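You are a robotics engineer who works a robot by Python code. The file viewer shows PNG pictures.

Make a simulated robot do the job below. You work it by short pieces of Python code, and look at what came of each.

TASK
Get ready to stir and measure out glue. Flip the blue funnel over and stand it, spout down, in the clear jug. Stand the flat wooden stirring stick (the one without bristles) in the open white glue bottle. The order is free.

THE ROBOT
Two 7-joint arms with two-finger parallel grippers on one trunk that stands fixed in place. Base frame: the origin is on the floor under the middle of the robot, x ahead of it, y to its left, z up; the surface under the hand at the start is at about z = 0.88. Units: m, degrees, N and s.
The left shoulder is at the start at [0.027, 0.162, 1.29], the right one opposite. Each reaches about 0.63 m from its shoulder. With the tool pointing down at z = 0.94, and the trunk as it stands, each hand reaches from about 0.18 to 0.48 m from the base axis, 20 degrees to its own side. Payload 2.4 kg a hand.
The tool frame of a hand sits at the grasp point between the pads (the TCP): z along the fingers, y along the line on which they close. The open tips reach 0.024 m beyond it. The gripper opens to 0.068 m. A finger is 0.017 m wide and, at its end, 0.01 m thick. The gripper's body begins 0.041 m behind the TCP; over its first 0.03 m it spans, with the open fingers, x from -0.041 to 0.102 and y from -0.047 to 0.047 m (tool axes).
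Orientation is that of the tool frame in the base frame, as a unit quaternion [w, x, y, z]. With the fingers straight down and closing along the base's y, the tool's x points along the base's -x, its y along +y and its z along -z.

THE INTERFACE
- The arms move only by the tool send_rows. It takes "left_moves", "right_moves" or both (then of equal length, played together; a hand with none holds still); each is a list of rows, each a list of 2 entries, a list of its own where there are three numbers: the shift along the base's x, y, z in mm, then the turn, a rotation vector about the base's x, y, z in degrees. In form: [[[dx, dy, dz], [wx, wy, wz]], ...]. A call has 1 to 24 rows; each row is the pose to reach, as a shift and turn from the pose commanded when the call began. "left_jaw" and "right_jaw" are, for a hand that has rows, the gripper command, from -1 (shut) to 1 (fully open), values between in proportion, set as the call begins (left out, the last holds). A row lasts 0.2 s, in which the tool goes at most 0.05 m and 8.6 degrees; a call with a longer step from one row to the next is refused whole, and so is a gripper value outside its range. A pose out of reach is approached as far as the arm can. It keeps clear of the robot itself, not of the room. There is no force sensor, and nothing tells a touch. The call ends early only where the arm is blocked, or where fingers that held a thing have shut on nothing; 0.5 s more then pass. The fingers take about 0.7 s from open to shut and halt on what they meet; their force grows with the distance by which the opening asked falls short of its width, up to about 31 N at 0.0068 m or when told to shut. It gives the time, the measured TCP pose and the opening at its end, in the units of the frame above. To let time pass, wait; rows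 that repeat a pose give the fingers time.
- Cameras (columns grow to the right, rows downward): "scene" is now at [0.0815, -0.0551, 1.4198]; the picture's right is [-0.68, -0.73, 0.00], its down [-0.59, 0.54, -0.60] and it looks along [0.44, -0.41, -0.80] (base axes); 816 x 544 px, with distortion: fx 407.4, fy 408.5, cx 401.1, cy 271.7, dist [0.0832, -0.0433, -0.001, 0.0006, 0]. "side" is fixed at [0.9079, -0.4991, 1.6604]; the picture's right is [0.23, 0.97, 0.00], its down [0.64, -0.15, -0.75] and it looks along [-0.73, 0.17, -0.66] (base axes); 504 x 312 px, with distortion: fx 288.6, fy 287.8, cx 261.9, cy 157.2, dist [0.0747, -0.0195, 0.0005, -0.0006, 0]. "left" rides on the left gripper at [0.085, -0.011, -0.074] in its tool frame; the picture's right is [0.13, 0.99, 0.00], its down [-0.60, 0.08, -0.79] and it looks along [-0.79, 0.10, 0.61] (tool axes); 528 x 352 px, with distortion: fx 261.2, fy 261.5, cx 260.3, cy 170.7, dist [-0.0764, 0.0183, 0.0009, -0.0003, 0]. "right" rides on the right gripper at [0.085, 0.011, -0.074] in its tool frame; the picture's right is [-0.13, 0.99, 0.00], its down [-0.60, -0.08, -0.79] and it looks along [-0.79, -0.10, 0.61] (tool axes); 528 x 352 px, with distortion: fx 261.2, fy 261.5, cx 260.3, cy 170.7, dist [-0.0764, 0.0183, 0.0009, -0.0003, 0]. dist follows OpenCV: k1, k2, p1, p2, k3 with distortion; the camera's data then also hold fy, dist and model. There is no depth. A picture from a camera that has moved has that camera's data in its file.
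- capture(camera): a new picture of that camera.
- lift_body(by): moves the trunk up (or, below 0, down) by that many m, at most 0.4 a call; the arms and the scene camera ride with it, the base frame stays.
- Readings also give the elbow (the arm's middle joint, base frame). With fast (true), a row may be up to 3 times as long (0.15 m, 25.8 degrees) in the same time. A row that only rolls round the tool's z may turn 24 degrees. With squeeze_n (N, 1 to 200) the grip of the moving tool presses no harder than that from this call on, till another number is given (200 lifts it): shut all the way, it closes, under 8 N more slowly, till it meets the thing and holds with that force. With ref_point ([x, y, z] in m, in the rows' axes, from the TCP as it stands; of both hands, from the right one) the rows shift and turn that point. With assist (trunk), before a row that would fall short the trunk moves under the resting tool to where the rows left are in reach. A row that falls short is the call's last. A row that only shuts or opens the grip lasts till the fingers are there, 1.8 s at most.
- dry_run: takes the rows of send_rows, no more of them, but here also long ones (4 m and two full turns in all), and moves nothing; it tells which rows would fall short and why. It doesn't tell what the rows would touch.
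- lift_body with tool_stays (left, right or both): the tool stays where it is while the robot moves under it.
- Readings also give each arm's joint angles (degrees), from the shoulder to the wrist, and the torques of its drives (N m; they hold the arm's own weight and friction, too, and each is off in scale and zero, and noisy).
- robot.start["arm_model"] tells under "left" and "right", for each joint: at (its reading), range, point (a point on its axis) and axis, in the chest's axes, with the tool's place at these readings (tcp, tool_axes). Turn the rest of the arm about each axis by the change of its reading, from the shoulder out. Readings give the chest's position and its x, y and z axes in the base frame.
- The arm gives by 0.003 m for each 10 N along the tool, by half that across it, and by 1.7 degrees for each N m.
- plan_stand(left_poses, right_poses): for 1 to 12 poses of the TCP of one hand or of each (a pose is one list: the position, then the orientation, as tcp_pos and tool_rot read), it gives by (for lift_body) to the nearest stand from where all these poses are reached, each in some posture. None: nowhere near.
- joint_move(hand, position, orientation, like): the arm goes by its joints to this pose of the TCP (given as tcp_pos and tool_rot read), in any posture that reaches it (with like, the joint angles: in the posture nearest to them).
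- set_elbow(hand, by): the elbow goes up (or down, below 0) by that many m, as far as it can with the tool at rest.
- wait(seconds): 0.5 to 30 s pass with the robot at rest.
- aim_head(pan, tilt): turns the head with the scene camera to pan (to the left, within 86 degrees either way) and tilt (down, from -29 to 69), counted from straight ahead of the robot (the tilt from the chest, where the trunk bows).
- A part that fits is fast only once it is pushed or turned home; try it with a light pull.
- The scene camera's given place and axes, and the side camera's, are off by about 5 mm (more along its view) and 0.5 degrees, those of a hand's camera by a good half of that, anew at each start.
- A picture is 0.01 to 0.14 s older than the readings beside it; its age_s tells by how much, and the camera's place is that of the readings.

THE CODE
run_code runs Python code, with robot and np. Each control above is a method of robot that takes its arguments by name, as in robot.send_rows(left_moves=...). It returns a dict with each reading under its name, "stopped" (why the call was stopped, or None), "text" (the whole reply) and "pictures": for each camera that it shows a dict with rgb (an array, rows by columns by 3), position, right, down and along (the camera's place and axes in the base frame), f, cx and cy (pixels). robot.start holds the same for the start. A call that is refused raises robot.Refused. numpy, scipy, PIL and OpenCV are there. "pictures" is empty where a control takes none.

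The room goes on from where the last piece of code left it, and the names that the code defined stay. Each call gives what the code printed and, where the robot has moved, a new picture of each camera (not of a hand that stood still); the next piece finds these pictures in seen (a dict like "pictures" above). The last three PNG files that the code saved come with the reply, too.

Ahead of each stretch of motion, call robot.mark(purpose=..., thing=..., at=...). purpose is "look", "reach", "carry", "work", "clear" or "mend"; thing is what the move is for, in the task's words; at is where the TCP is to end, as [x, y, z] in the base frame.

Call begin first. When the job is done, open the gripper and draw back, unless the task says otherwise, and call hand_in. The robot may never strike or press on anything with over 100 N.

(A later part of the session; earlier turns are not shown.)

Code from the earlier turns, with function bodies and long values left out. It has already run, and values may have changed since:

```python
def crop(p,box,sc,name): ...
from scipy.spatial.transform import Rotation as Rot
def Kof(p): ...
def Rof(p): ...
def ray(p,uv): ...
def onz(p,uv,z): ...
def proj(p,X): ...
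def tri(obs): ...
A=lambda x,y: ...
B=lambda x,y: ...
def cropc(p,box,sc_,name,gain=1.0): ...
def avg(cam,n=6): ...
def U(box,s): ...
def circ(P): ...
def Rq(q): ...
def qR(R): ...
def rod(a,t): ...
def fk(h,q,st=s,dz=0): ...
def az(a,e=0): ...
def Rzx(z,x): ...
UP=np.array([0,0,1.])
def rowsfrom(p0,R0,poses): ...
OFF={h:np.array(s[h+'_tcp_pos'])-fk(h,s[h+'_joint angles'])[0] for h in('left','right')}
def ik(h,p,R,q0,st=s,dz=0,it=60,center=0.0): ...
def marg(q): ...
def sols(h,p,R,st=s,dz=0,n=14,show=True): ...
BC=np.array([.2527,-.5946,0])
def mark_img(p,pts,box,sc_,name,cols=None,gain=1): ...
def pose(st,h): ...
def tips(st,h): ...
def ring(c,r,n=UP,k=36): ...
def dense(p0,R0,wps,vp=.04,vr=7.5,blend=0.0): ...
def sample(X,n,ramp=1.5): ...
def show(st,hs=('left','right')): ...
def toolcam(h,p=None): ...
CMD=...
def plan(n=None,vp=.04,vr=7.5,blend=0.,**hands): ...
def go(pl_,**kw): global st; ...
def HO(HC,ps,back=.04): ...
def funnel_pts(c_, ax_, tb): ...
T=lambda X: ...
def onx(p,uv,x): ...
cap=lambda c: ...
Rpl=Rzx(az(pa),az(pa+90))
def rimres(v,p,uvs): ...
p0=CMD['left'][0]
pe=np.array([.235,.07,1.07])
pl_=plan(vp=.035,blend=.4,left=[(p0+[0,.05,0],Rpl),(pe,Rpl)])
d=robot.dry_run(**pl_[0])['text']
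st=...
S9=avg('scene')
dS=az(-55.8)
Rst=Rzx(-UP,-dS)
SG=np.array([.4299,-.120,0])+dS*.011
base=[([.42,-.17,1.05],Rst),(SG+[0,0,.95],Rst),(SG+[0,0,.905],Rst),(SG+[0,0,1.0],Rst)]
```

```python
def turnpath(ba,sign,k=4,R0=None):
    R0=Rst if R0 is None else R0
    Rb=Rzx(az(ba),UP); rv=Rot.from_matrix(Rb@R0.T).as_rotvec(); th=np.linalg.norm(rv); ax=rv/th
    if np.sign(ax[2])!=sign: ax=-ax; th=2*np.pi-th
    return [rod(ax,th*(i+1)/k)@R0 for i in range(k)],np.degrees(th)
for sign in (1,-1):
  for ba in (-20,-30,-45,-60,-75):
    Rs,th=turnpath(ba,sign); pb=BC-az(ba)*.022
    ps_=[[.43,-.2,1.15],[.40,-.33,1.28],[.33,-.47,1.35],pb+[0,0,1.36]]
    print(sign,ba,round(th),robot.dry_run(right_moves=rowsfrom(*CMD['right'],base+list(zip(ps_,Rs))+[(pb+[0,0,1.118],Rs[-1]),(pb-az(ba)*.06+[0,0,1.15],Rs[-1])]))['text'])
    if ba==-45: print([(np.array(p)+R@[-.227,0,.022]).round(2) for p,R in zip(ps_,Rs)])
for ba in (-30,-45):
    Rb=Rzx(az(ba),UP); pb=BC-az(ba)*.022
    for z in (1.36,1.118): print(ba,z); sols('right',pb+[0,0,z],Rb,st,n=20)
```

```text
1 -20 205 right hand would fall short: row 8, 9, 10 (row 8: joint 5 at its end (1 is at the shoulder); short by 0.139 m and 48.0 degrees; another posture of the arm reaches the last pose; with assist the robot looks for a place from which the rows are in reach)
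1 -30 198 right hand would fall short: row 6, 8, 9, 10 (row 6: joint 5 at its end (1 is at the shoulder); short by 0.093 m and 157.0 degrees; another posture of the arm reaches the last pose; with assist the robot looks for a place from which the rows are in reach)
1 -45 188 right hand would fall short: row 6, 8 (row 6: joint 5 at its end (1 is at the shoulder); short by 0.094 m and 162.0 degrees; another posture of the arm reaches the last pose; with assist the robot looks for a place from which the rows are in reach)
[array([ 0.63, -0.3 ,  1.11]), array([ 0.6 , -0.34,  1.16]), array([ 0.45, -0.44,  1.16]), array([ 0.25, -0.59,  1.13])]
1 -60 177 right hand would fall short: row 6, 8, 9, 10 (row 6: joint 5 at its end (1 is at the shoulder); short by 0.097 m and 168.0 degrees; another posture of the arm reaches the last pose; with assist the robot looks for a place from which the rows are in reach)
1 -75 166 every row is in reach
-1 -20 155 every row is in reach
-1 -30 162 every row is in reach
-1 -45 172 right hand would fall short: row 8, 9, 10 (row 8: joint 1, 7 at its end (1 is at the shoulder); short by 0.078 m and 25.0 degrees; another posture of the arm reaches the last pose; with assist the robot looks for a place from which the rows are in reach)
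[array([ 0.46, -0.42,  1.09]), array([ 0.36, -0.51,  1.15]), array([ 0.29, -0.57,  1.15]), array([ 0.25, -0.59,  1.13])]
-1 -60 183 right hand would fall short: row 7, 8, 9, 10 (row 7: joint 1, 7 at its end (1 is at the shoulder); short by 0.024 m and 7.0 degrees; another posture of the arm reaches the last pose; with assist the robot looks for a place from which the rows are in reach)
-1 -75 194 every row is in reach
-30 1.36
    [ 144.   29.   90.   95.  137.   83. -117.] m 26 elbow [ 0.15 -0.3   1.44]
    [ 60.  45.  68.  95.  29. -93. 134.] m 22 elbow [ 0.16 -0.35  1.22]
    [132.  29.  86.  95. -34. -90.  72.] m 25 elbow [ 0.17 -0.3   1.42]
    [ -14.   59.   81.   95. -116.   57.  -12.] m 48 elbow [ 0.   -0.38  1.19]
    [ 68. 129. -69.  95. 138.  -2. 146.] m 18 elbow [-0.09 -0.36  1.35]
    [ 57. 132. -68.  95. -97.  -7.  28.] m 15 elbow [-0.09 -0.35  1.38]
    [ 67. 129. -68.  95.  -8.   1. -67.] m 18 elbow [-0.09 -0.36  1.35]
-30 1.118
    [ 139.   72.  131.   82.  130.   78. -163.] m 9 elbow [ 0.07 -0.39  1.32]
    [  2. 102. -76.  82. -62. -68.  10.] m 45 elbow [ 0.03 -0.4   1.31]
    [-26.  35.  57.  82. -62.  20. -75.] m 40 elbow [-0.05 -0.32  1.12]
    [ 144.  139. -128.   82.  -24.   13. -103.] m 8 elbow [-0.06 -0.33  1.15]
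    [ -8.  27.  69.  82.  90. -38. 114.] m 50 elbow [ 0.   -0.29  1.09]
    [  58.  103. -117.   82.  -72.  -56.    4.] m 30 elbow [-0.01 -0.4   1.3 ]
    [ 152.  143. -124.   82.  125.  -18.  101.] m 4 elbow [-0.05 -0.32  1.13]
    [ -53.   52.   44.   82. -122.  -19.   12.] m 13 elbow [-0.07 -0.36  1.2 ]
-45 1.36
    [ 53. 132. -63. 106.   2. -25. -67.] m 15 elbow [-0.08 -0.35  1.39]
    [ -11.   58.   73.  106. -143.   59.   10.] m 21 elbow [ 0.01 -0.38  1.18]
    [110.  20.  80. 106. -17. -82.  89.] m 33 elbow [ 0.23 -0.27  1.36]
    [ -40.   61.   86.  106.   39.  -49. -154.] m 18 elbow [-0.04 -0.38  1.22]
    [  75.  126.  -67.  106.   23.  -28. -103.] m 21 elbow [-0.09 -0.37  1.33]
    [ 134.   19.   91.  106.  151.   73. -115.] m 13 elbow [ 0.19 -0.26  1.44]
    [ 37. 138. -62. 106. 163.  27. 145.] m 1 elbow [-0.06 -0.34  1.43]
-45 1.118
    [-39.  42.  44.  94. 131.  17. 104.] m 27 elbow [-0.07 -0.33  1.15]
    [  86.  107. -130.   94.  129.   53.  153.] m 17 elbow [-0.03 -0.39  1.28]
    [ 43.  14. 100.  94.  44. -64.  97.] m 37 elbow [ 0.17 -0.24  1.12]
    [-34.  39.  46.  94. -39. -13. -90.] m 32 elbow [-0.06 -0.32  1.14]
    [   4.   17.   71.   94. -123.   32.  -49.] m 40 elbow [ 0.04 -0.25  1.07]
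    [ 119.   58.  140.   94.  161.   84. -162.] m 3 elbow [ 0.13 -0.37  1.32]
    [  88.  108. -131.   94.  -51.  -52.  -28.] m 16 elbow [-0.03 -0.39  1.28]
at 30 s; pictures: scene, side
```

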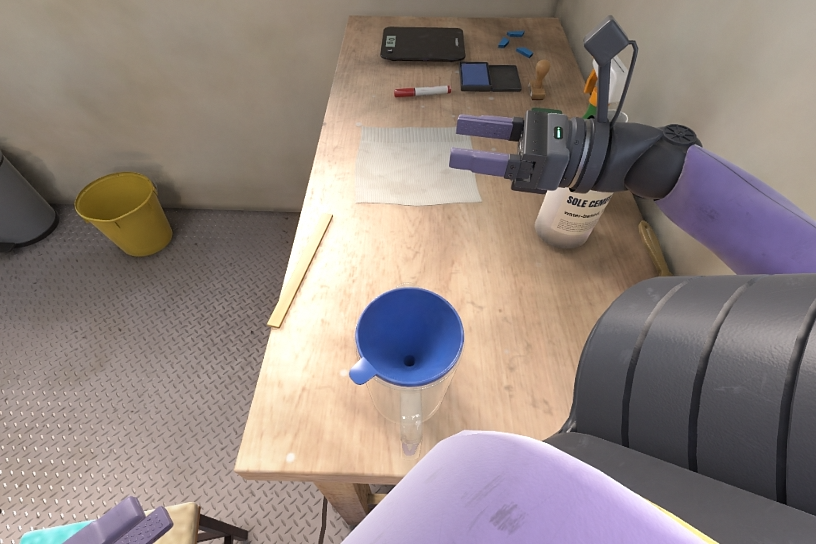

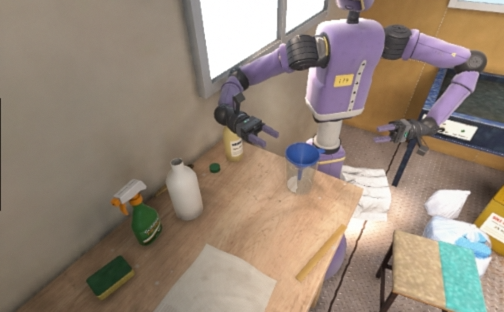

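```python
def jpath(h,q0,q1,n=9,tip=None):
    for t in np.linspace(0,1,n):
        p,R,pts,_=fk(h,np.array(q0)+(np.array(q1)-q0)*t,st); p=p+OFF[h]
        print(p.round(3),'z',R[:,2].round(2),'elb',pts[3].round(2),'wr',pts[5].round(2),'cam',(p+R@[.1,0,-.074]).round(2),'' if tip is None else (p+R@tip).round(3))
qA,e=ik('right',SG+[0,0,.955],Rst,[66,18,-82,48,72,-74,86],st);print(qA,e)
jpath('right',np.array(st['right_joint angles']),qA)
qL,e=ik('right',SG+[0,-.02,1.08],Rst,qA,st);print(qL,e)
for ba in (-45,-60):
    Rb=Rzx(az(ba),UP); pb=BC-az(ba)*.022
    qB,e=ik('right',pb+[0,0,1.37],Rb,[70,124,-65,106,18,-35,-95],st);print(qB,e)
    jpath('right',qL,qB,11,np.array([-.227,0,.022]))
```

```text
[ 66.1317  18.9004 -81.9541  49.461   71.8049 -74.1154  87.1876] 5.255527028731521e-05
[ 0.282 -0.346  1.169] z [ 0.82  0.57 -0.  ] elb [-0.07 -0.35  1.18] wr [ 0.14 -0.44  1.17] cam [ 0.22 -0.39  1.27] 
[ 0.297 -0.369  1.155] z [ 0.74  0.58 -0.33] elb [-0.04 -0.38  1.23] wr [ 0.17 -0.46  1.21] cam [ 0.26 -0.38  1.27] 
[ 0.322 -0.382  1.146] z [ 0.61  0.51 -0.6 ] elb [ 0.   -0.4   1.26] wr [ 0.21 -0.46  1.25] cam [ 0.29 -0.35  1.26] 
[ 0.355 -0.382  1.135] z [ 0.47  0.4  -0.79] elb [ 0.05 -0.4   1.29] wr [ 0.27 -0.44  1.27] cam [ 0.33 -0.33  1.24] 
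[ 0.393 -0.363  1.117] z [ 0.34  0.27 -0.9 ] elb [ 0.11 -0.38  1.3 ] wr [ 0.33 -0.4   1.27] cam [ 0.37 -0.29  1.21] 
[ 0.428 -0.326  1.089] z [ 0.24  0.16 -0.96] elb [ 0.16 -0.36  1.29] wr [ 0.38 -0.35  1.25] cam [ 0.4  -0.24  1.17] 
[ 0.451 -0.271  1.05 ] z [ 0.15  0.08 -0.98] elb [ 0.2  -0.32  1.26] wr [ 0.42 -0.28  1.22] cam [ 0.41 -0.18  1.13] 
[ 0.455 -0.204  1.004] z [ 0.08  0.03 -1.  ] elb [ 0.23 -0.27  1.23] wr [ 0.44 -0.2   1.17] cam [ 0.4  -0.12  1.08] 
[ 0.436 -0.129  0.955] z [-0.  0. -1.] elb [ 0.24 -0.21  1.19] wr [ 0.43 -0.13  1.12] cam [ 0.38 -0.05  1.03] 
[ 79.0887  30.4749 -77.6021  69.428   77.8906 -91.6818  93.4014] 2.4378252839656693e-06
[ 67.7299 127.4428 -62.9564 105.1208  22.8385 -26.78   -97.8328] 4.0458550302683865e-05
[ 0.436 -0.149  1.08 ] z [ 0. -0. -1.] elb [ 0.24 -0.26  1.25] wr [ 0.43 -0.15  1.25] cam [ 0.38 -0.07  1.15] [ 0.564 -0.337  1.058]
[ 0.453 -0.212  1.083] z [ 0.15 -0.04 -0.99] elb [ 0.22 -0.3   1.25] wr [ 0.42 -0.2   1.25] cam [ 0.37 -0.14  1.14] [ 0.62  -0.366  1.092]
[ 0.46  -0.277  1.093] z [ 0.29 -0.11 -0.95] elb [ 0.19 -0.33  1.25] wr [ 0.4  -0.26  1.25] cam [ 0.35 -0.22  1.13] [ 0.654 -0.385  1.143]
[ 0.456 -0.343  1.11 ] z [ 0.42 -0.2  -0.88] elb [ 0.16 -0.35  1.26] wr [ 0.38 -0.31  1.26] cam [ 0.34 -0.31  1.13] [ 0.663 -0.391  1.195]
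[ 0.443 -0.406  1.135] z [ 0.52 -0.32 -0.79] elb [ 0.13 -0.38  1.27] wr [ 0.35 -0.35  1.27] cam [ 0.32 -0.4   1.14] [ 0.648 -0.383  1.233]
[ 0.421 -0.462  1.166] z [ 0.59 -0.43 -0.68] elb [ 0.09 -0.39  1.28] wr [ 0.32 -0.39  1.28] cam [ 0.3  -0.47  1.17] [ 0.614 -0.371  1.245]
[ 0.39  -0.51   1.203] z [ 0.64 -0.54 -0.54] elb [ 0.06 -0.4   1.29] wr [ 0.28 -0.42  1.3 ] cam [ 0.27 -0.54  1.23] [ 0.566 -0.367  1.229]
[ 0.354 -0.547  1.244] z [ 0.67 -0.62 -0.4 ] elb [ 0.02 -0.4   1.3 ] wr [ 0.24 -0.44  1.31] cam [ 0.24 -0.58  1.29] [ 0.506 -0.384  1.191]
[ 0.315 -0.57   1.287] z [ 0.69 -0.68 -0.25] elb [-0.02 -0.4   1.32] wr [ 0.19 -0.45  1.33] cam [ 0.22 -0.59  1.36] [ 0.433 -0.432  1.15 ]
[ 0.275 -0.581  1.33 ] z [ 0.7  -0.71 -0.12] elb [-0.05 -0.38  1.34] wr [ 0.15 -0.46  1.35] cam [ 0.2  -0.57  1.43] [ 0.348 -0.507  1.127]
[ 0.237 -0.579  1.37 ] z [ 0.71 -0.71  0.  ] elb [-0.09 -0.36  1.35] wr [ 0.11 -0.46  1.37] cam [ 0.18 -0.53  1.47] [ 0.253 -0.595  1.143]
[ 66.0675 120.5775 -57.6169 109.6281  19.1044 -53.5055 -96.1908] 1.1187231492431342e-06
[ 0.436 -0.149  1.08 ] z [ 0. -0. -1.] elb [ 0.24 -0.26  1.25] wr [ 0.43 -0.15  1.25] cam [ 0.38 -0.07  1.15] [ 0.564 -0.337  1.058]
[ 0.447 -0.209  1.084] z [ 0.12 -0.05 -0.99] elb [ 0.22 -0.29  1.25] wr [ 0.42 -0.2   1.25] cam [ 0.36 -0.14  1.14] [ 0.617 -0.361  1.091]
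[ 0.45  -0.271  1.093] z [ 0.23 -0.13 -0.96] elb [ 0.2  -0.32  1.25] wr [ 0.41 -0.24  1.26] cam [ 0.35 -0.22  1.14] [ 0.649 -0.375  1.133]
[ 0.445 -0.332  1.109] z [ 0.33 -0.24 -0.91] elb [ 0.17 -0.35  1.26] wr [ 0.38 -0.29  1.26] cam [ 0.33 -0.3   1.14] [ 0.659 -0.378  1.174]
[ 0.432 -0.391  1.131] z [ 0.41 -0.36 -0.84] elb [ 0.14 -0.37  1.26] wr [ 0.36 -0.33  1.27] cam [ 0.31 -0.38  1.15] [ 0.648 -0.371  1.202]
[ 0.411 -0.446  1.159] z [ 0.47 -0.48 -0.74] elb [ 0.11 -0.39  1.27] wr [ 0.33 -0.36  1.29] cam [ 0.29 -0.45  1.19] [ 0.618 -0.365  1.208]
[ 0.383 -0.493  1.194] z [ 0.5  -0.6  -0.62] elb [ 0.07 -0.4   1.28] wr [ 0.29 -0.39  1.3 ] cam [ 0.27 -0.51  1.23] [ 0.574 -0.368  1.192]
[ 0.35  -0.531  1.234] z [ 0.52 -0.71 -0.48] elb [ 0.04 -0.4   1.3 ] wr [ 0.26 -0.41  1.32] cam [ 0.24 -0.55  1.3 ] [ 0.515 -0.391  1.16 ]
[ 0.314 -0.558  1.277] z [ 0.52 -0.79 -0.33] elb [ 0.   -0.4   1.31] wr [ 0.22 -0.42  1.33] cam [ 0.22 -0.56  1.36] [ 0.441 -0.441  1.129]
[ 0.277 -0.573  1.324] z [ 0.51 -0.84 -0.16] elb [-0.03 -0.39  1.33] wr [ 0.19 -0.43  1.35] cam [ 0.21 -0.54  1.43] [ 0.353 -0.513  1.117]
[ 0.242 -0.576  1.37 ] z [ 0.5  -0.87  0.  ] elb [-0.06 -0.38  1.35] wr [ 0.15 -0.43  1.37] cam [ 0.2  -0.51  1.47] [ 0.253 -0.595  1.143]
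at 30 s; pictures: none, as the robot has not moved
```

```python
robot.mark(purpose='reach',thing='flat wooden stirring stick',at=(SG+[0,0,.908]).tolist())
pp=SG+[0,0,.947]
st=robot.joint_move(hand='right',position=pp.tolist(),orientation=qR(Rst),like=qA.tolist()); show(st,['right']); CMD['right']=(pp,Rst); print(pp)
```

```text
t 33.3 stopped None
right [0.4358, -0.1285, 0.9468] [-0.002, 0.468, 0.884, 0.0] w 0.044 q [63.8, 18.3, -78.4, 48.0, 68.5, -74.1, 85.7] tau [8.13, 0.55, 2.55, 0.89, 0.03, 0.0, -0.04] elb [0.237, -0.213, 1.184]
[ 0.4361 -0.1291  0.947 ]
at 33 s; pictures: scene, right, side
```

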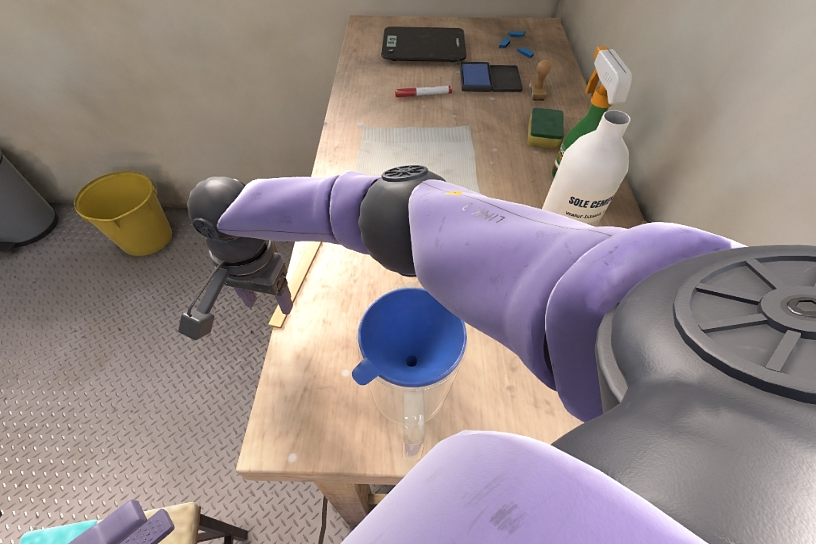

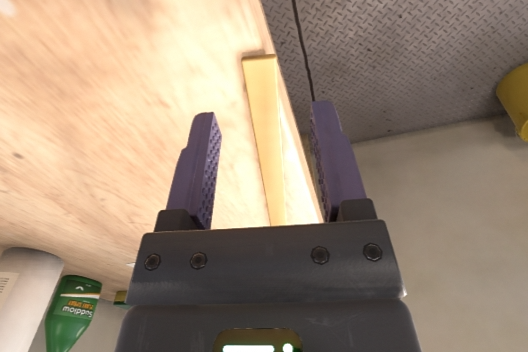

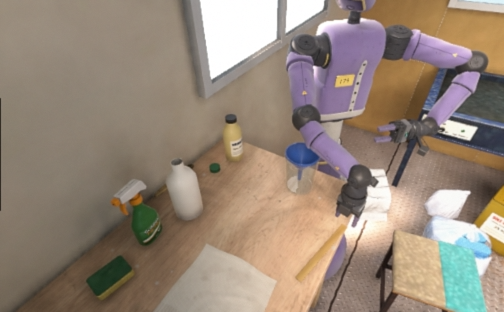

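```python
st10=st; S10,D10,R10=avg('scene'),avg('side',10),avg('right')
SC=[[0.4224,-0.126,0.8885],[0.4373,-0.114,0.8885]]
def tipc(st,h):
    p,R=pose(st,h);w=st[h+'_grip_width']/2+.001
    return [p+R@np.array([x,y,.024]) for x in(-.0083,.0083) for y in (-w,w)]
pts=tipc(st,'right')+SC
mark_img(S10,pts,(225,270,315,340),13,'a.png')
mark_img(D10,pts,(320,195,375,245),20,'b.png')
mark_img(R10,pts,(175,35,355,235),6,'c.png')
```

```text
at 33 s; pictures: a.png, b.png, c.png
```

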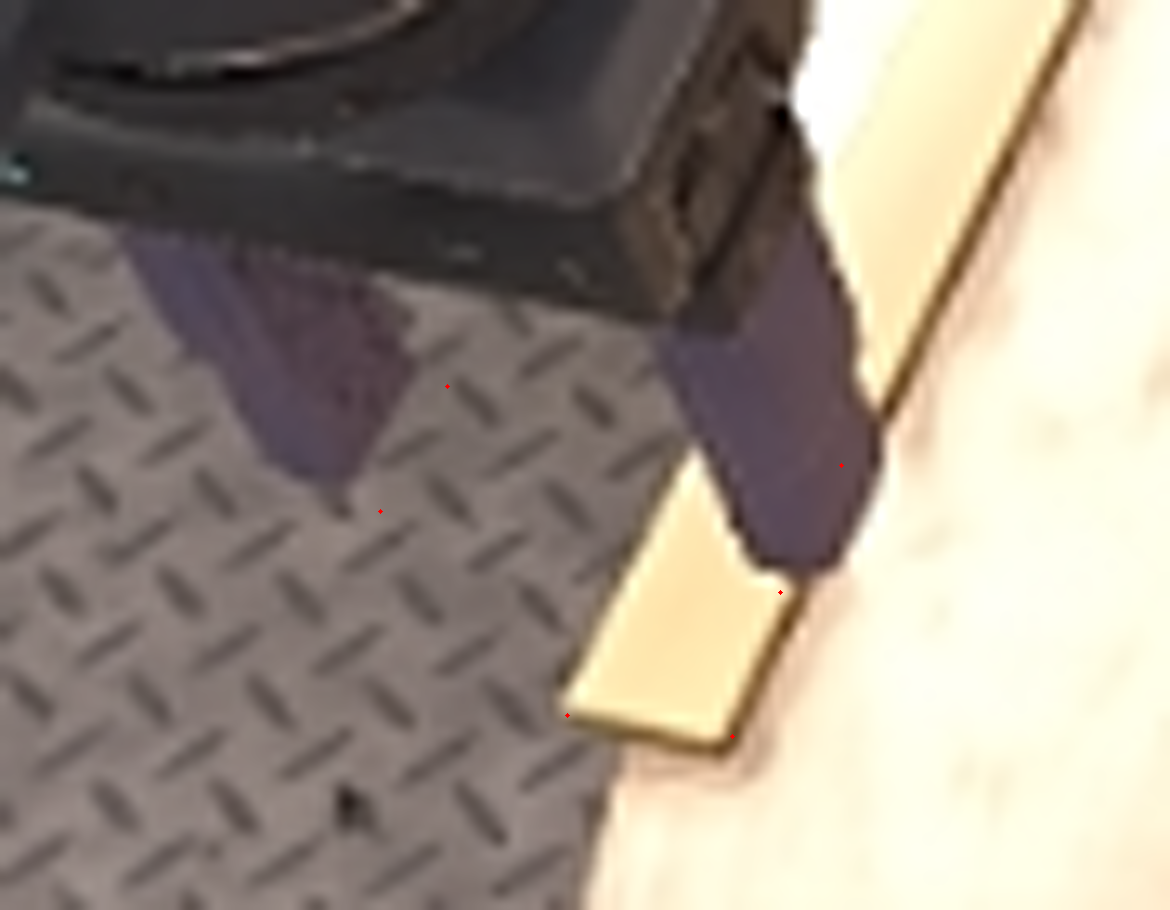

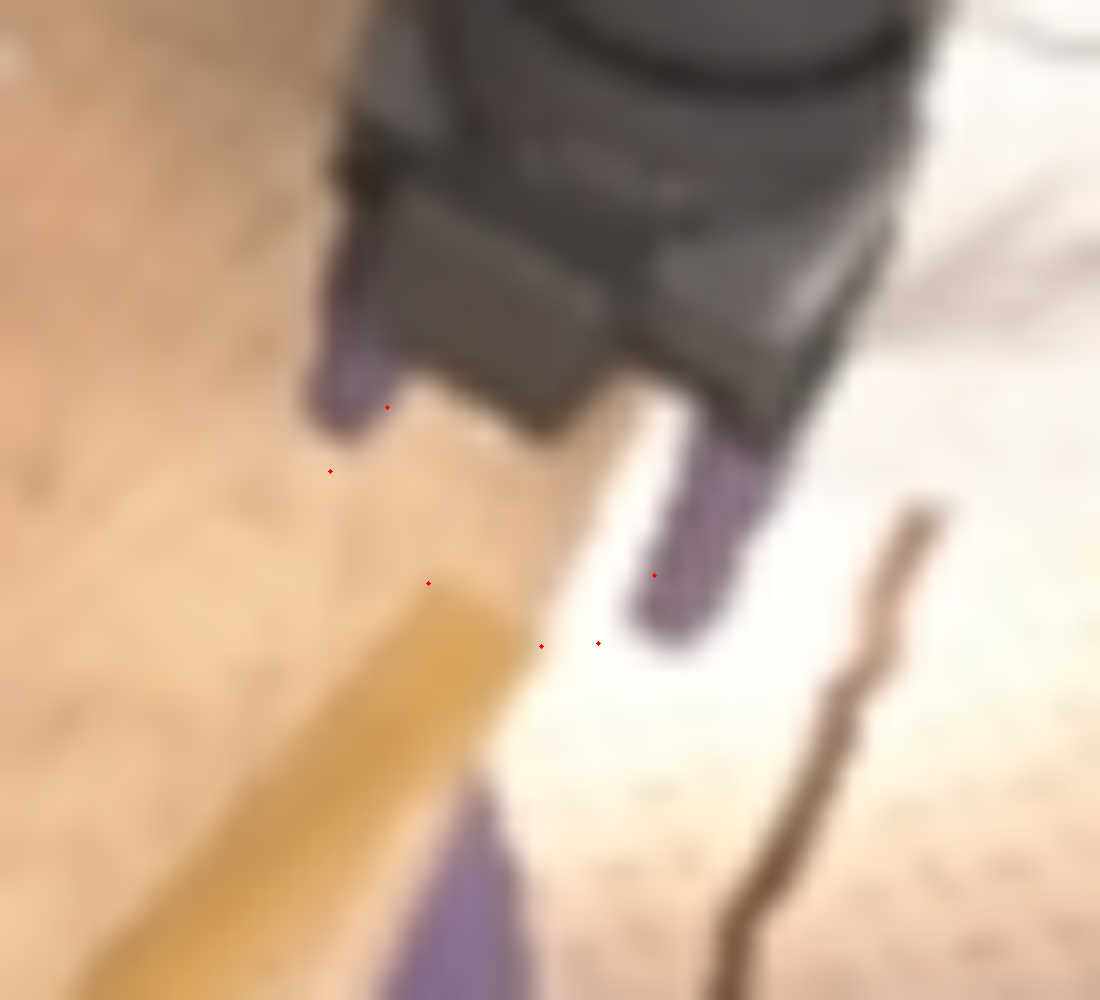

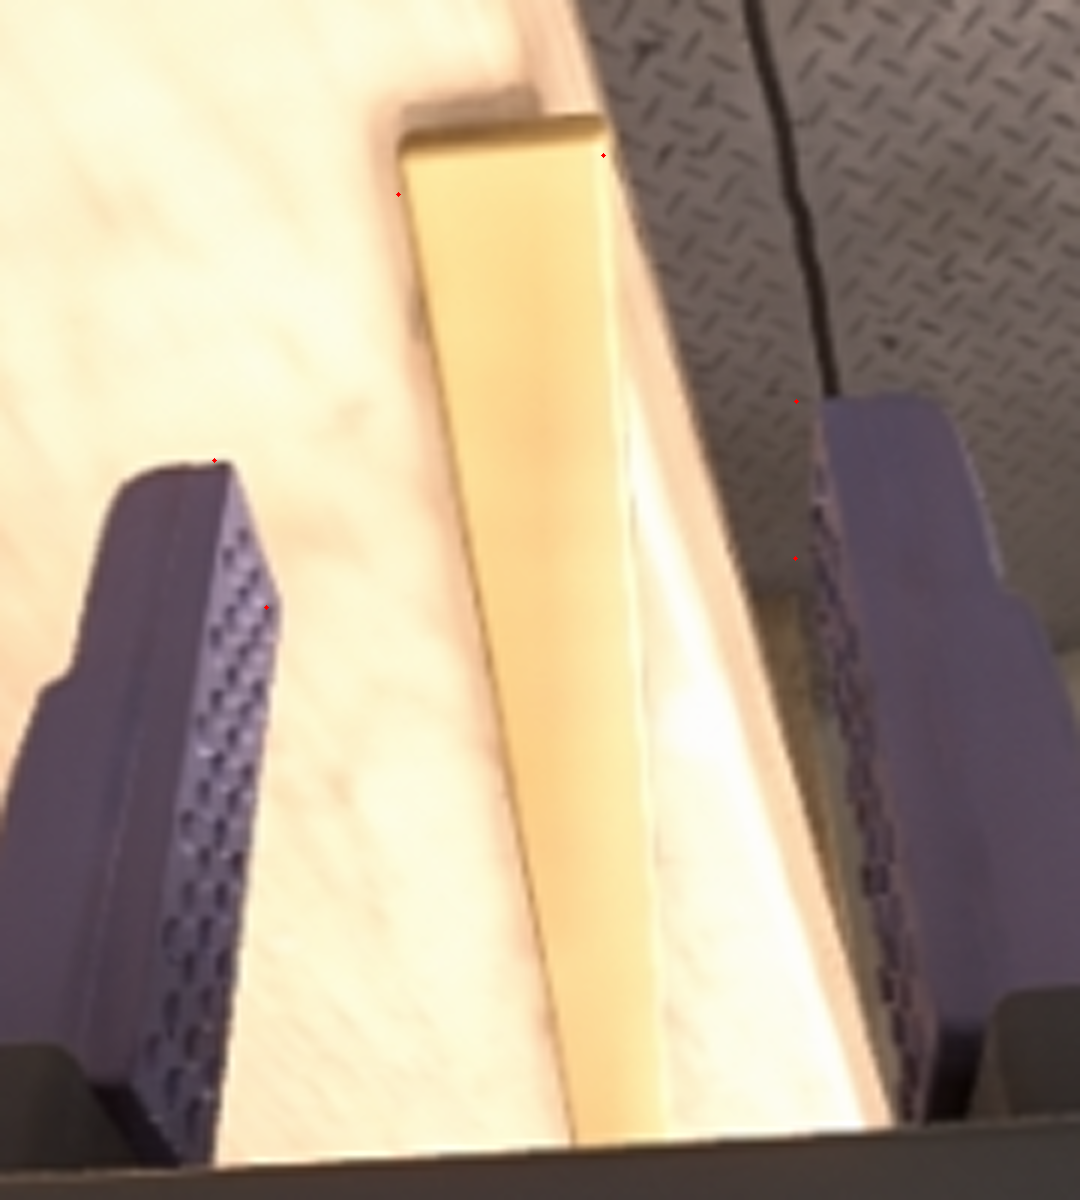

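```python
a_=U((225,270),13); b_=U((320,195),20); c_=U((175,35),6)
pR,RR=pose(st,'right'); T=lambda X:RR.T@(X-pR); tipm=pR+RR[:,2]*.024
def shifted(p,X,duv):
    uv=proj(p,X)[0]+duv; o,d=ray(p,uv); Y=o+d*((X-o)@d); q=dict(p); q['position']=p['position']+(X-Y); return q
Sx=shifted(S10,tipm,np.array([-30,-20])/13); Dx=shifted(D10,tipm,np.array([21,-20])/20); Rx=shifted(R10,tipm,np.array([19,-1])/6)
for nm,u,v,w in [('inner',(722,738),(435,570),(402,158)),('outer',(560,708),(548,635),(606,138))]:
    for obs in ([(Sx,a_(*u)),(Dx,b_(*v)),(Rx,c_(*w))],[(Sx,a_(*u)),(Rx,c_(*w))],[(Sx,a_(*u)),(Dx,b_(*v))]):
        X,e=tri(obs); print(nm,T(X),e)
X,e=tri([(Sx,a_(728,757)),(Rx,c_(400,131))]);print('inner bottom',T(X),e)
print([T(onz(Rx,c_(*q),pR[2]-.062)) for q in [(402,158),(606,138),(576,1143),(668,1138)]])
```

```text
inner [ 0.0101 -0.0111  0.0625] [0.0005, 0.0004, 0.0007]
inner [ 0.0098 -0.0108  0.063 ] [0.0006, 0.0006]
inner [ 0.0097 -0.0113  0.0619] [0.0002, 0.0002]
outer [0.0106 0.0082 0.0616] [0.0002, 0.0001, 0.0003]
outer [0.0102 0.0084 0.0623] [0.0002, 0.0002]
outer [0.0105 0.008  0.0614] [0.0001, 0.0001]
inner bottom [ 0.0106 -0.011   0.0663] [0.0007, 0.0007]
[array([ 0.011 , -0.0107,  0.0621]), array([0.0106, 0.0084, 0.062 ]), array([-0.1955, -0.0147,  0.0613]), array([-0.1956,  0.0033,  0.0613])]
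at 33 s; pictures: none, as the robot has not moved
```

```python
pg=CMD['right'][0]+Rst@np.array([-.0006,-.0013,.0412])
pl_=plan(vp=.013,right=[(pg,Rst)]); d=robot.dry_run(**pl_[0])['text'];print(d)
if d.startswith('every'):
    robot.mark(purpose='reach',thing='flat wooden stirring stick',at=pg.tolist())
    go(pl_)
    S11,R11=avg('scene',3),avg('right',3)
    mark_img(S11,[],(225,280,315,350),13,'a.png'); mark_img(R11,[],(175,60,355,235),6,'c.png')
```

```text
every row is in reach
right err mm [-0.7  0.9  1. ] deg [0.01 0.26 0.11]
t 35.4 stopped None
right [0.4346, -0.1294, 0.9068] [-0.002, 0.467, 0.884, -0.001] w 0.044 q [60.6, 10.2, -77.4, 30.2, 68.4, -66.9, 76.7] tau [8.11, 0.08, 1.75, 0.43, 0.08, -0.01, -0.07] elb [0.2366, -0.1813, 1.1712]
at 35 s; pictures: scene, right, side, a.png, c.png
```

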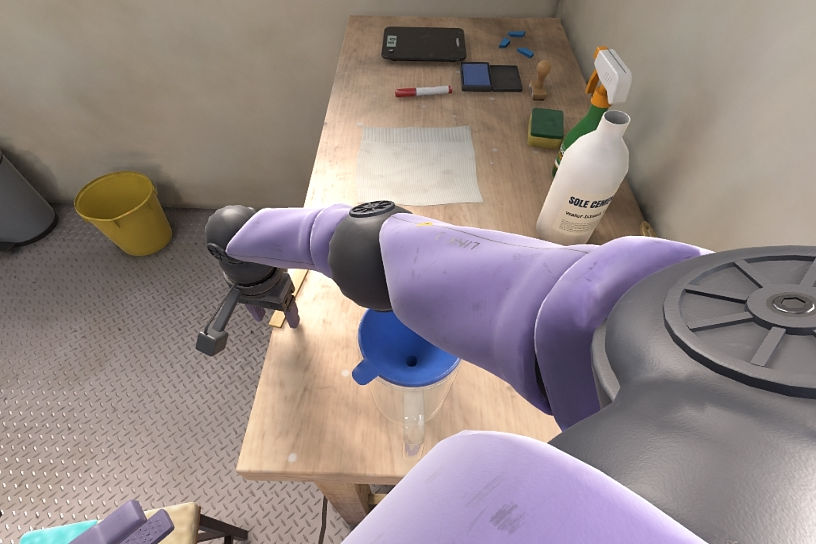

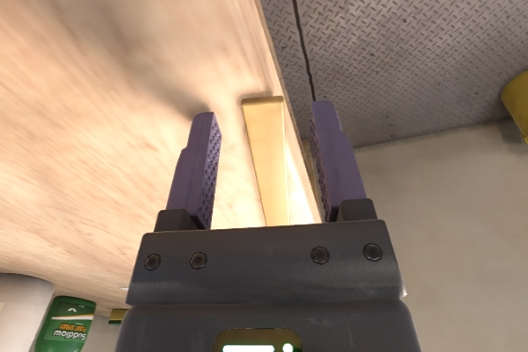

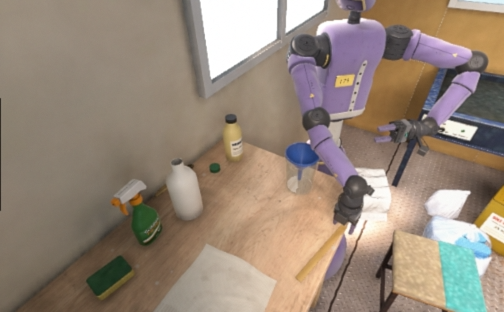

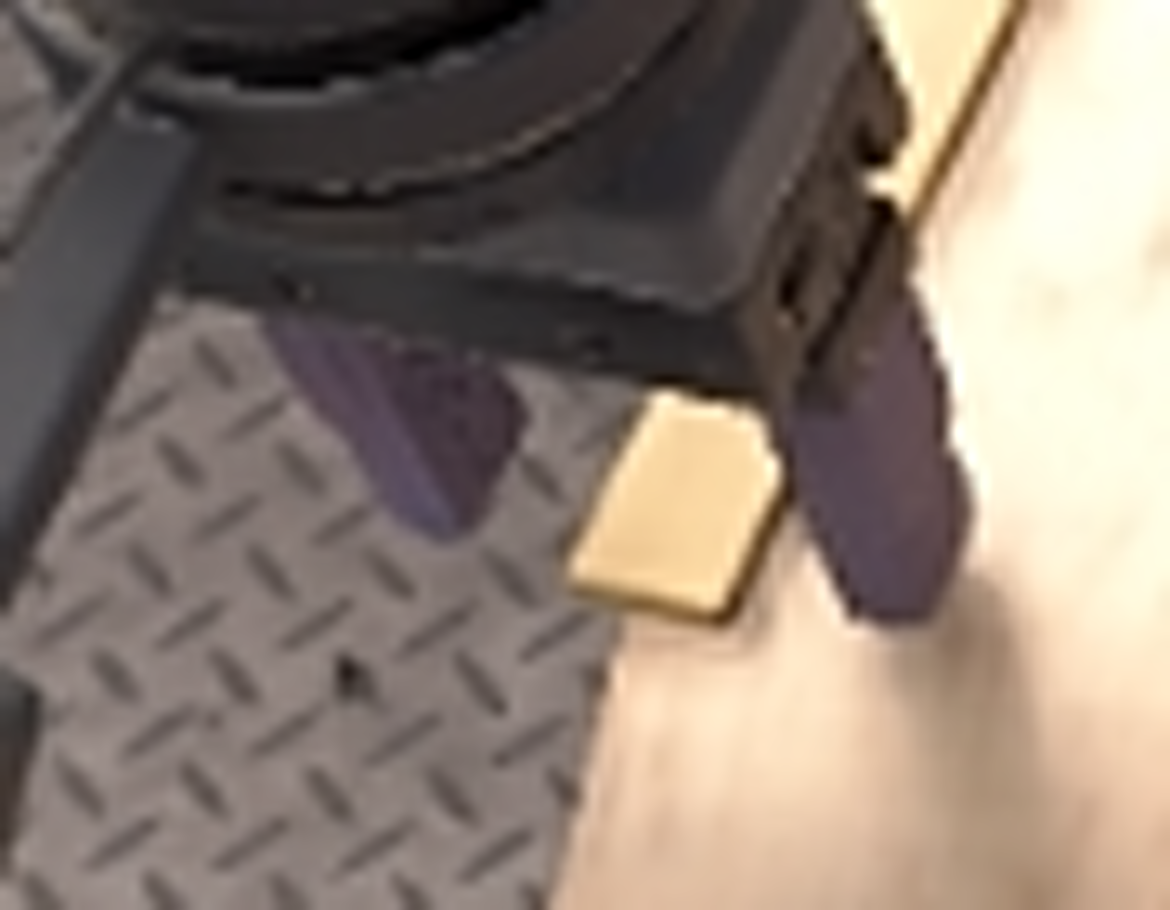

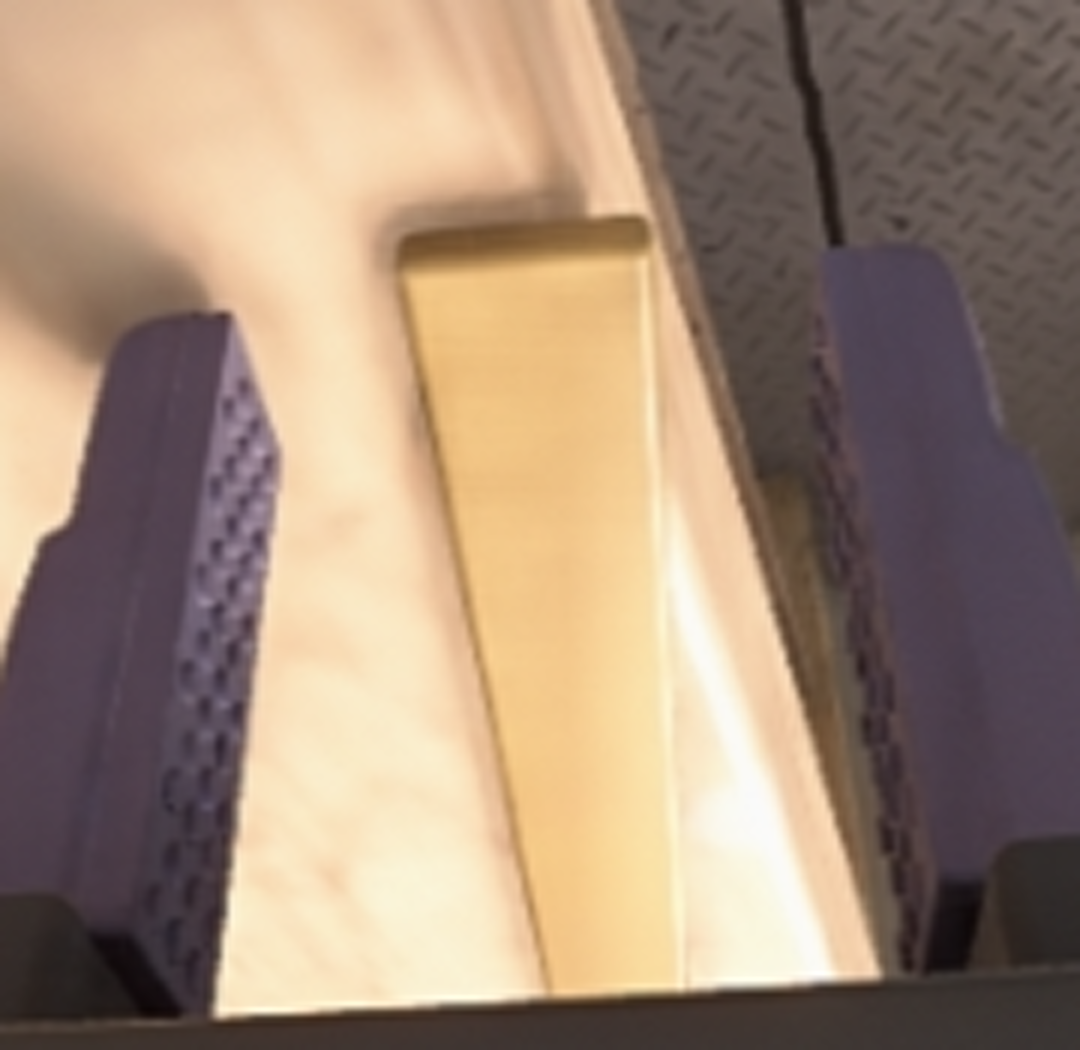

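```python
a_=U((225,280),13); c_=U((175,60),6)
pR,RR=pose(st,'right'); T=lambda X:RR.T@(X-pR); tipm=pR+RR[:,2]*.024; tp=np.array(tipc(st,'right'))
ds=np.array([a_(528,418),a_(860,625),a_(463,545)])-proj(S11,tp[1:]); dr=np.array([c_(282,455),c_(231,312),c_(820,250)])-proj(R11,tp[[0,2,3]]);print(ds,dr)
Sx=shifted(S11,tipm,ds.mean(0)); Rx=shifted(R11,tipm,dr.mean(0))
for nm,u,w in [('bi',(730,626),(400,236)),('bo',(570,594),(645,213)),('ti',(724,608),(402,275)),('to',(563,578),(648,251))]:
    X,e=tri([(Sx,a_(*u)),(Rx,c_(*w))]); print(nm,T(X),e)
```

```text
[[-1.9354 -2.1932]
 [-0.8381 -1.5882]
 [-2.1878 -1.7685]] [[1.1645 0.6846]
 [1.2737 1.4671]
 [2.1204 1.452 ]]
bi [ 0.0108 -0.0089  0.0271] [0.0004, 0.0004]
bo [0.0109 0.0103 0.0267] [0.0003, 0.0003]
ti [ 0.0102 -0.0089  0.0235] [0.0001, 0.0001]
to [0.0108 0.0101 0.0226] [0.0, 0.0]
at 35 s; pictures: none, as the robot has not moved
```

```python
pg=CMD['right'][0]+Rst@np.array([0,.0005,.0027])
robot.mark(purpose='reach',thing='flat wooden stirring stick',at=pg.tolist())
go(plan(n=1,right=[(pg,Rst)]))
st=robot.send_rows(right_moves=[[[0,0,0],[0,0,0]]],right_jaw=-1,squeeze_n=25); show(st,['right'])
S12,R12=avg('scene',3),avg('right',3)
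mark_img(S12,[],(225,280,315,350),13,'a.png'); mark_img(R12,[],(175,60,355,235),6,'c.png')
```

```text
right err mm [ 0.6 -1.4  0.5] deg [0.01 0.26 0.01]
t 35.8 stopped None
right [0.4364, -0.1314, 0.9036] [-0.002, 0.468, 0.884, -0.001] w 0.044 q [60.7, 8.2, -77.0, 25.5, 68.9, -65.8, 74.1] tau [8.53, -0.93, 1.43, 0.79, 0.08, 0.0, -0.03] elb [0.2361, -0.1723, 1.1707]
t 37.0 stopped None
right [0.4369, -0.1311, 0.9037] [-0.002, 0.468, 0.884, -0.001] w 0.0192 q [60.8, 7.4, -76.8, 23.9, 69.0, -65.7, 73.2] tau [8.35, -0.26, 1.47, 0.61, 0.01, -0.06, -0.04] elb [0.2341, -0.1692, 1.1701]
at 37 s; pictures: scene, right, side, a.png, c.png
```

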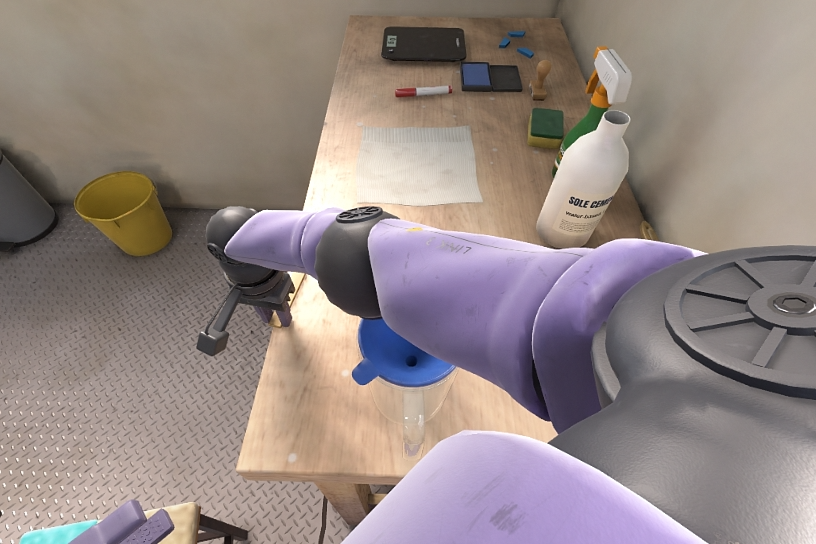

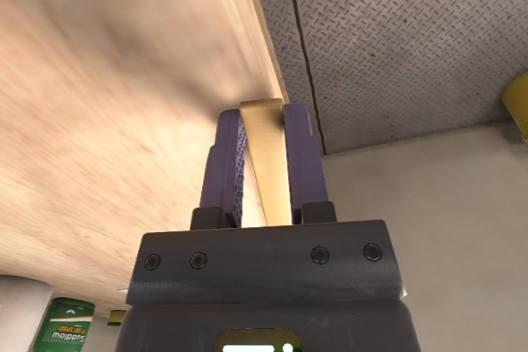

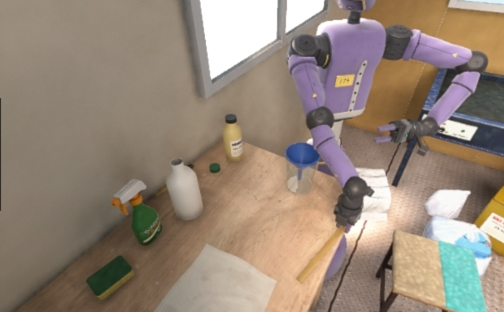

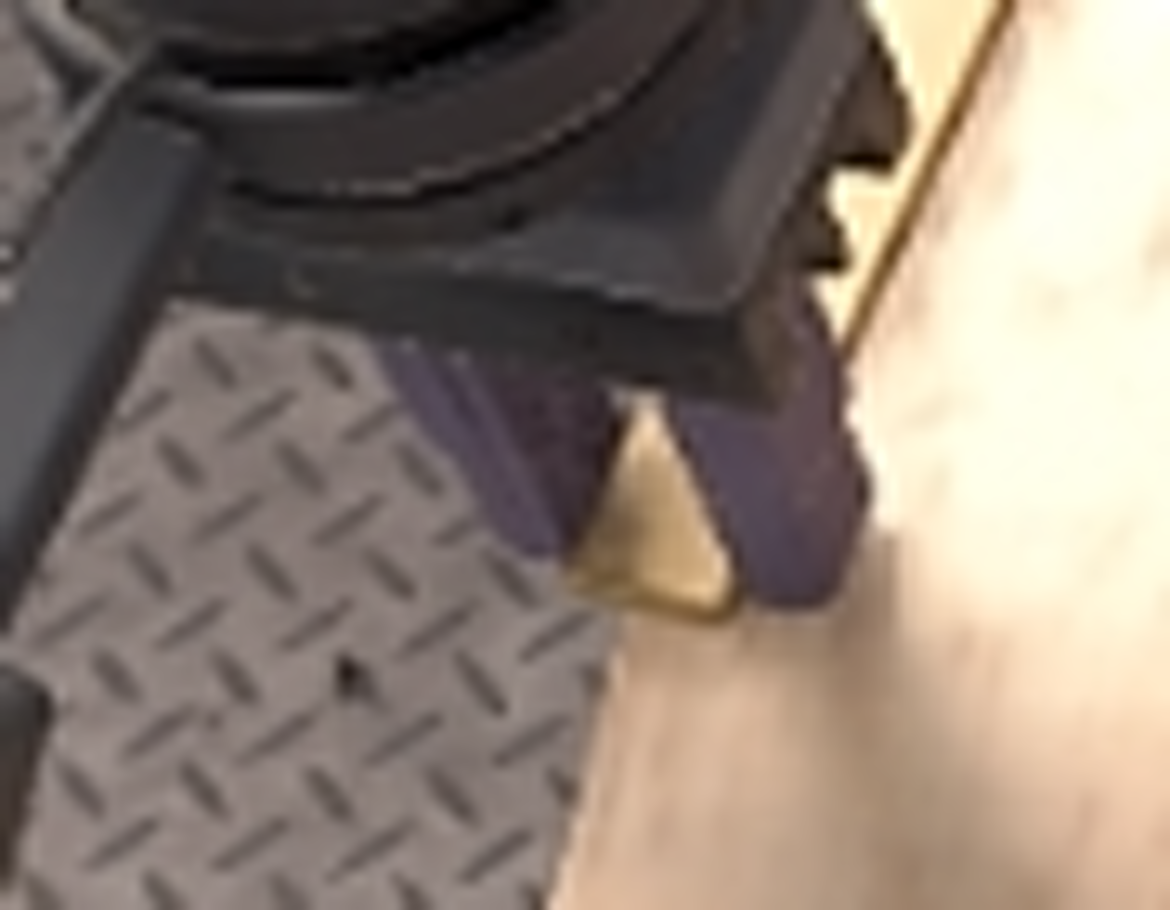

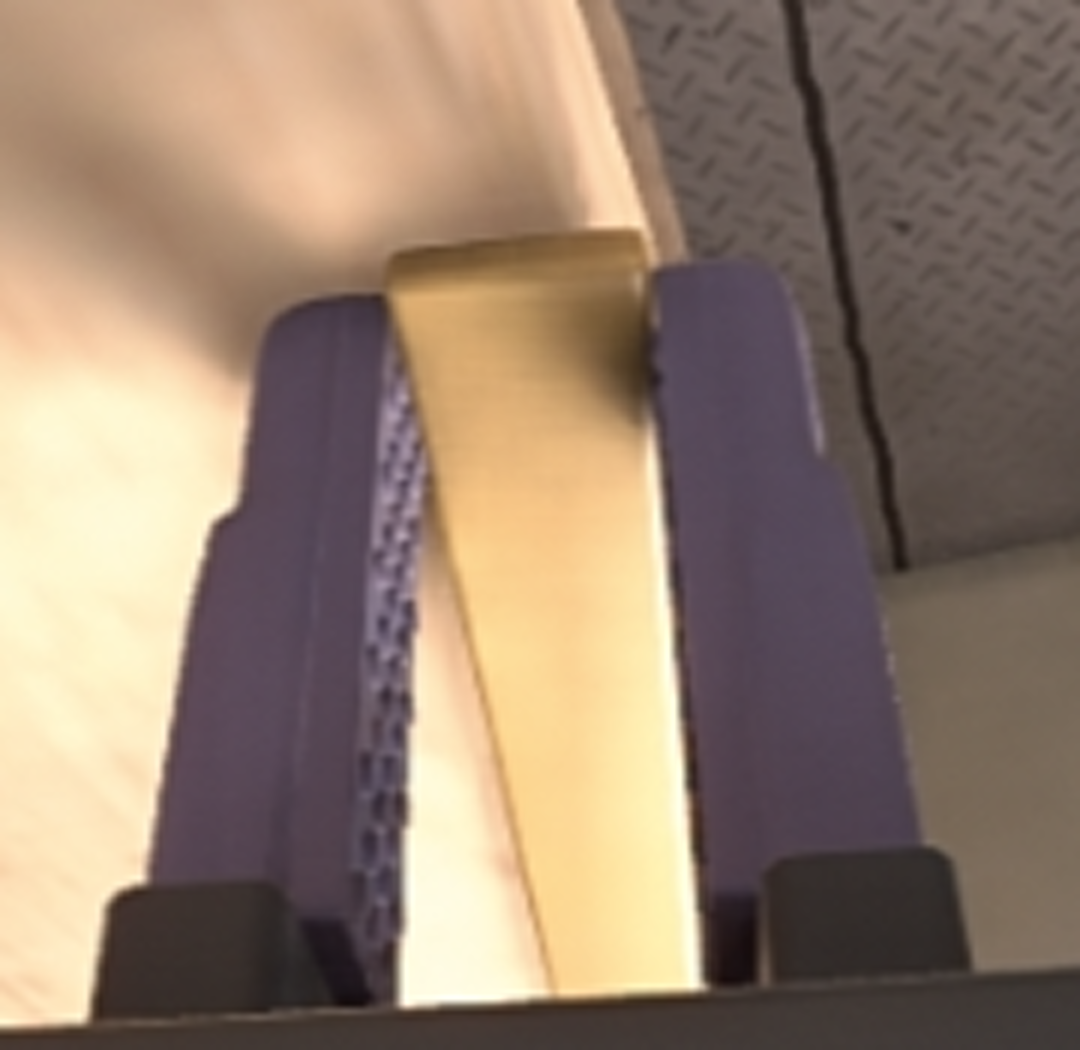

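```python
p0=CMD['right'][0]; pe=np.array([.42,-.165,1.0])
pl_=plan(vp=.022,blend=.4,right=[(p0+[-.001,-.001,.015],Rst),(pe,Rst)]); d=robot.dry_run(**pl_[0])['text'];print(d)
ba=-50; Rb=Rzx(az(ba),UP); pb=BC-az(ba)*.022
if d.startswith('every'):
    robot.mark(purpose='carry',thing='flat wooden stirring stick',at=(pb+[0,0,1.118]).tolist())
    go(pl_)
```

```text
every row is in reach
right err mm [-1.  -0.2 -1. ] deg [-0.05  0.15  0.01]
t 39.2 stopped None
right [0.419, -0.1652, 0.999] [-0.001, 0.468, 0.884, -0.001] w 0.0192 q [66.6, 33.6, -76.6, 70.8, 70.6, -82.3, 91.8] tau [7.72, 1.38, 3.21, 0.97, -0.1, 0.0, 0.02] elb [0.2218, -0.272, 1.2074]
at 39 s; pictures: scene, right, side
```

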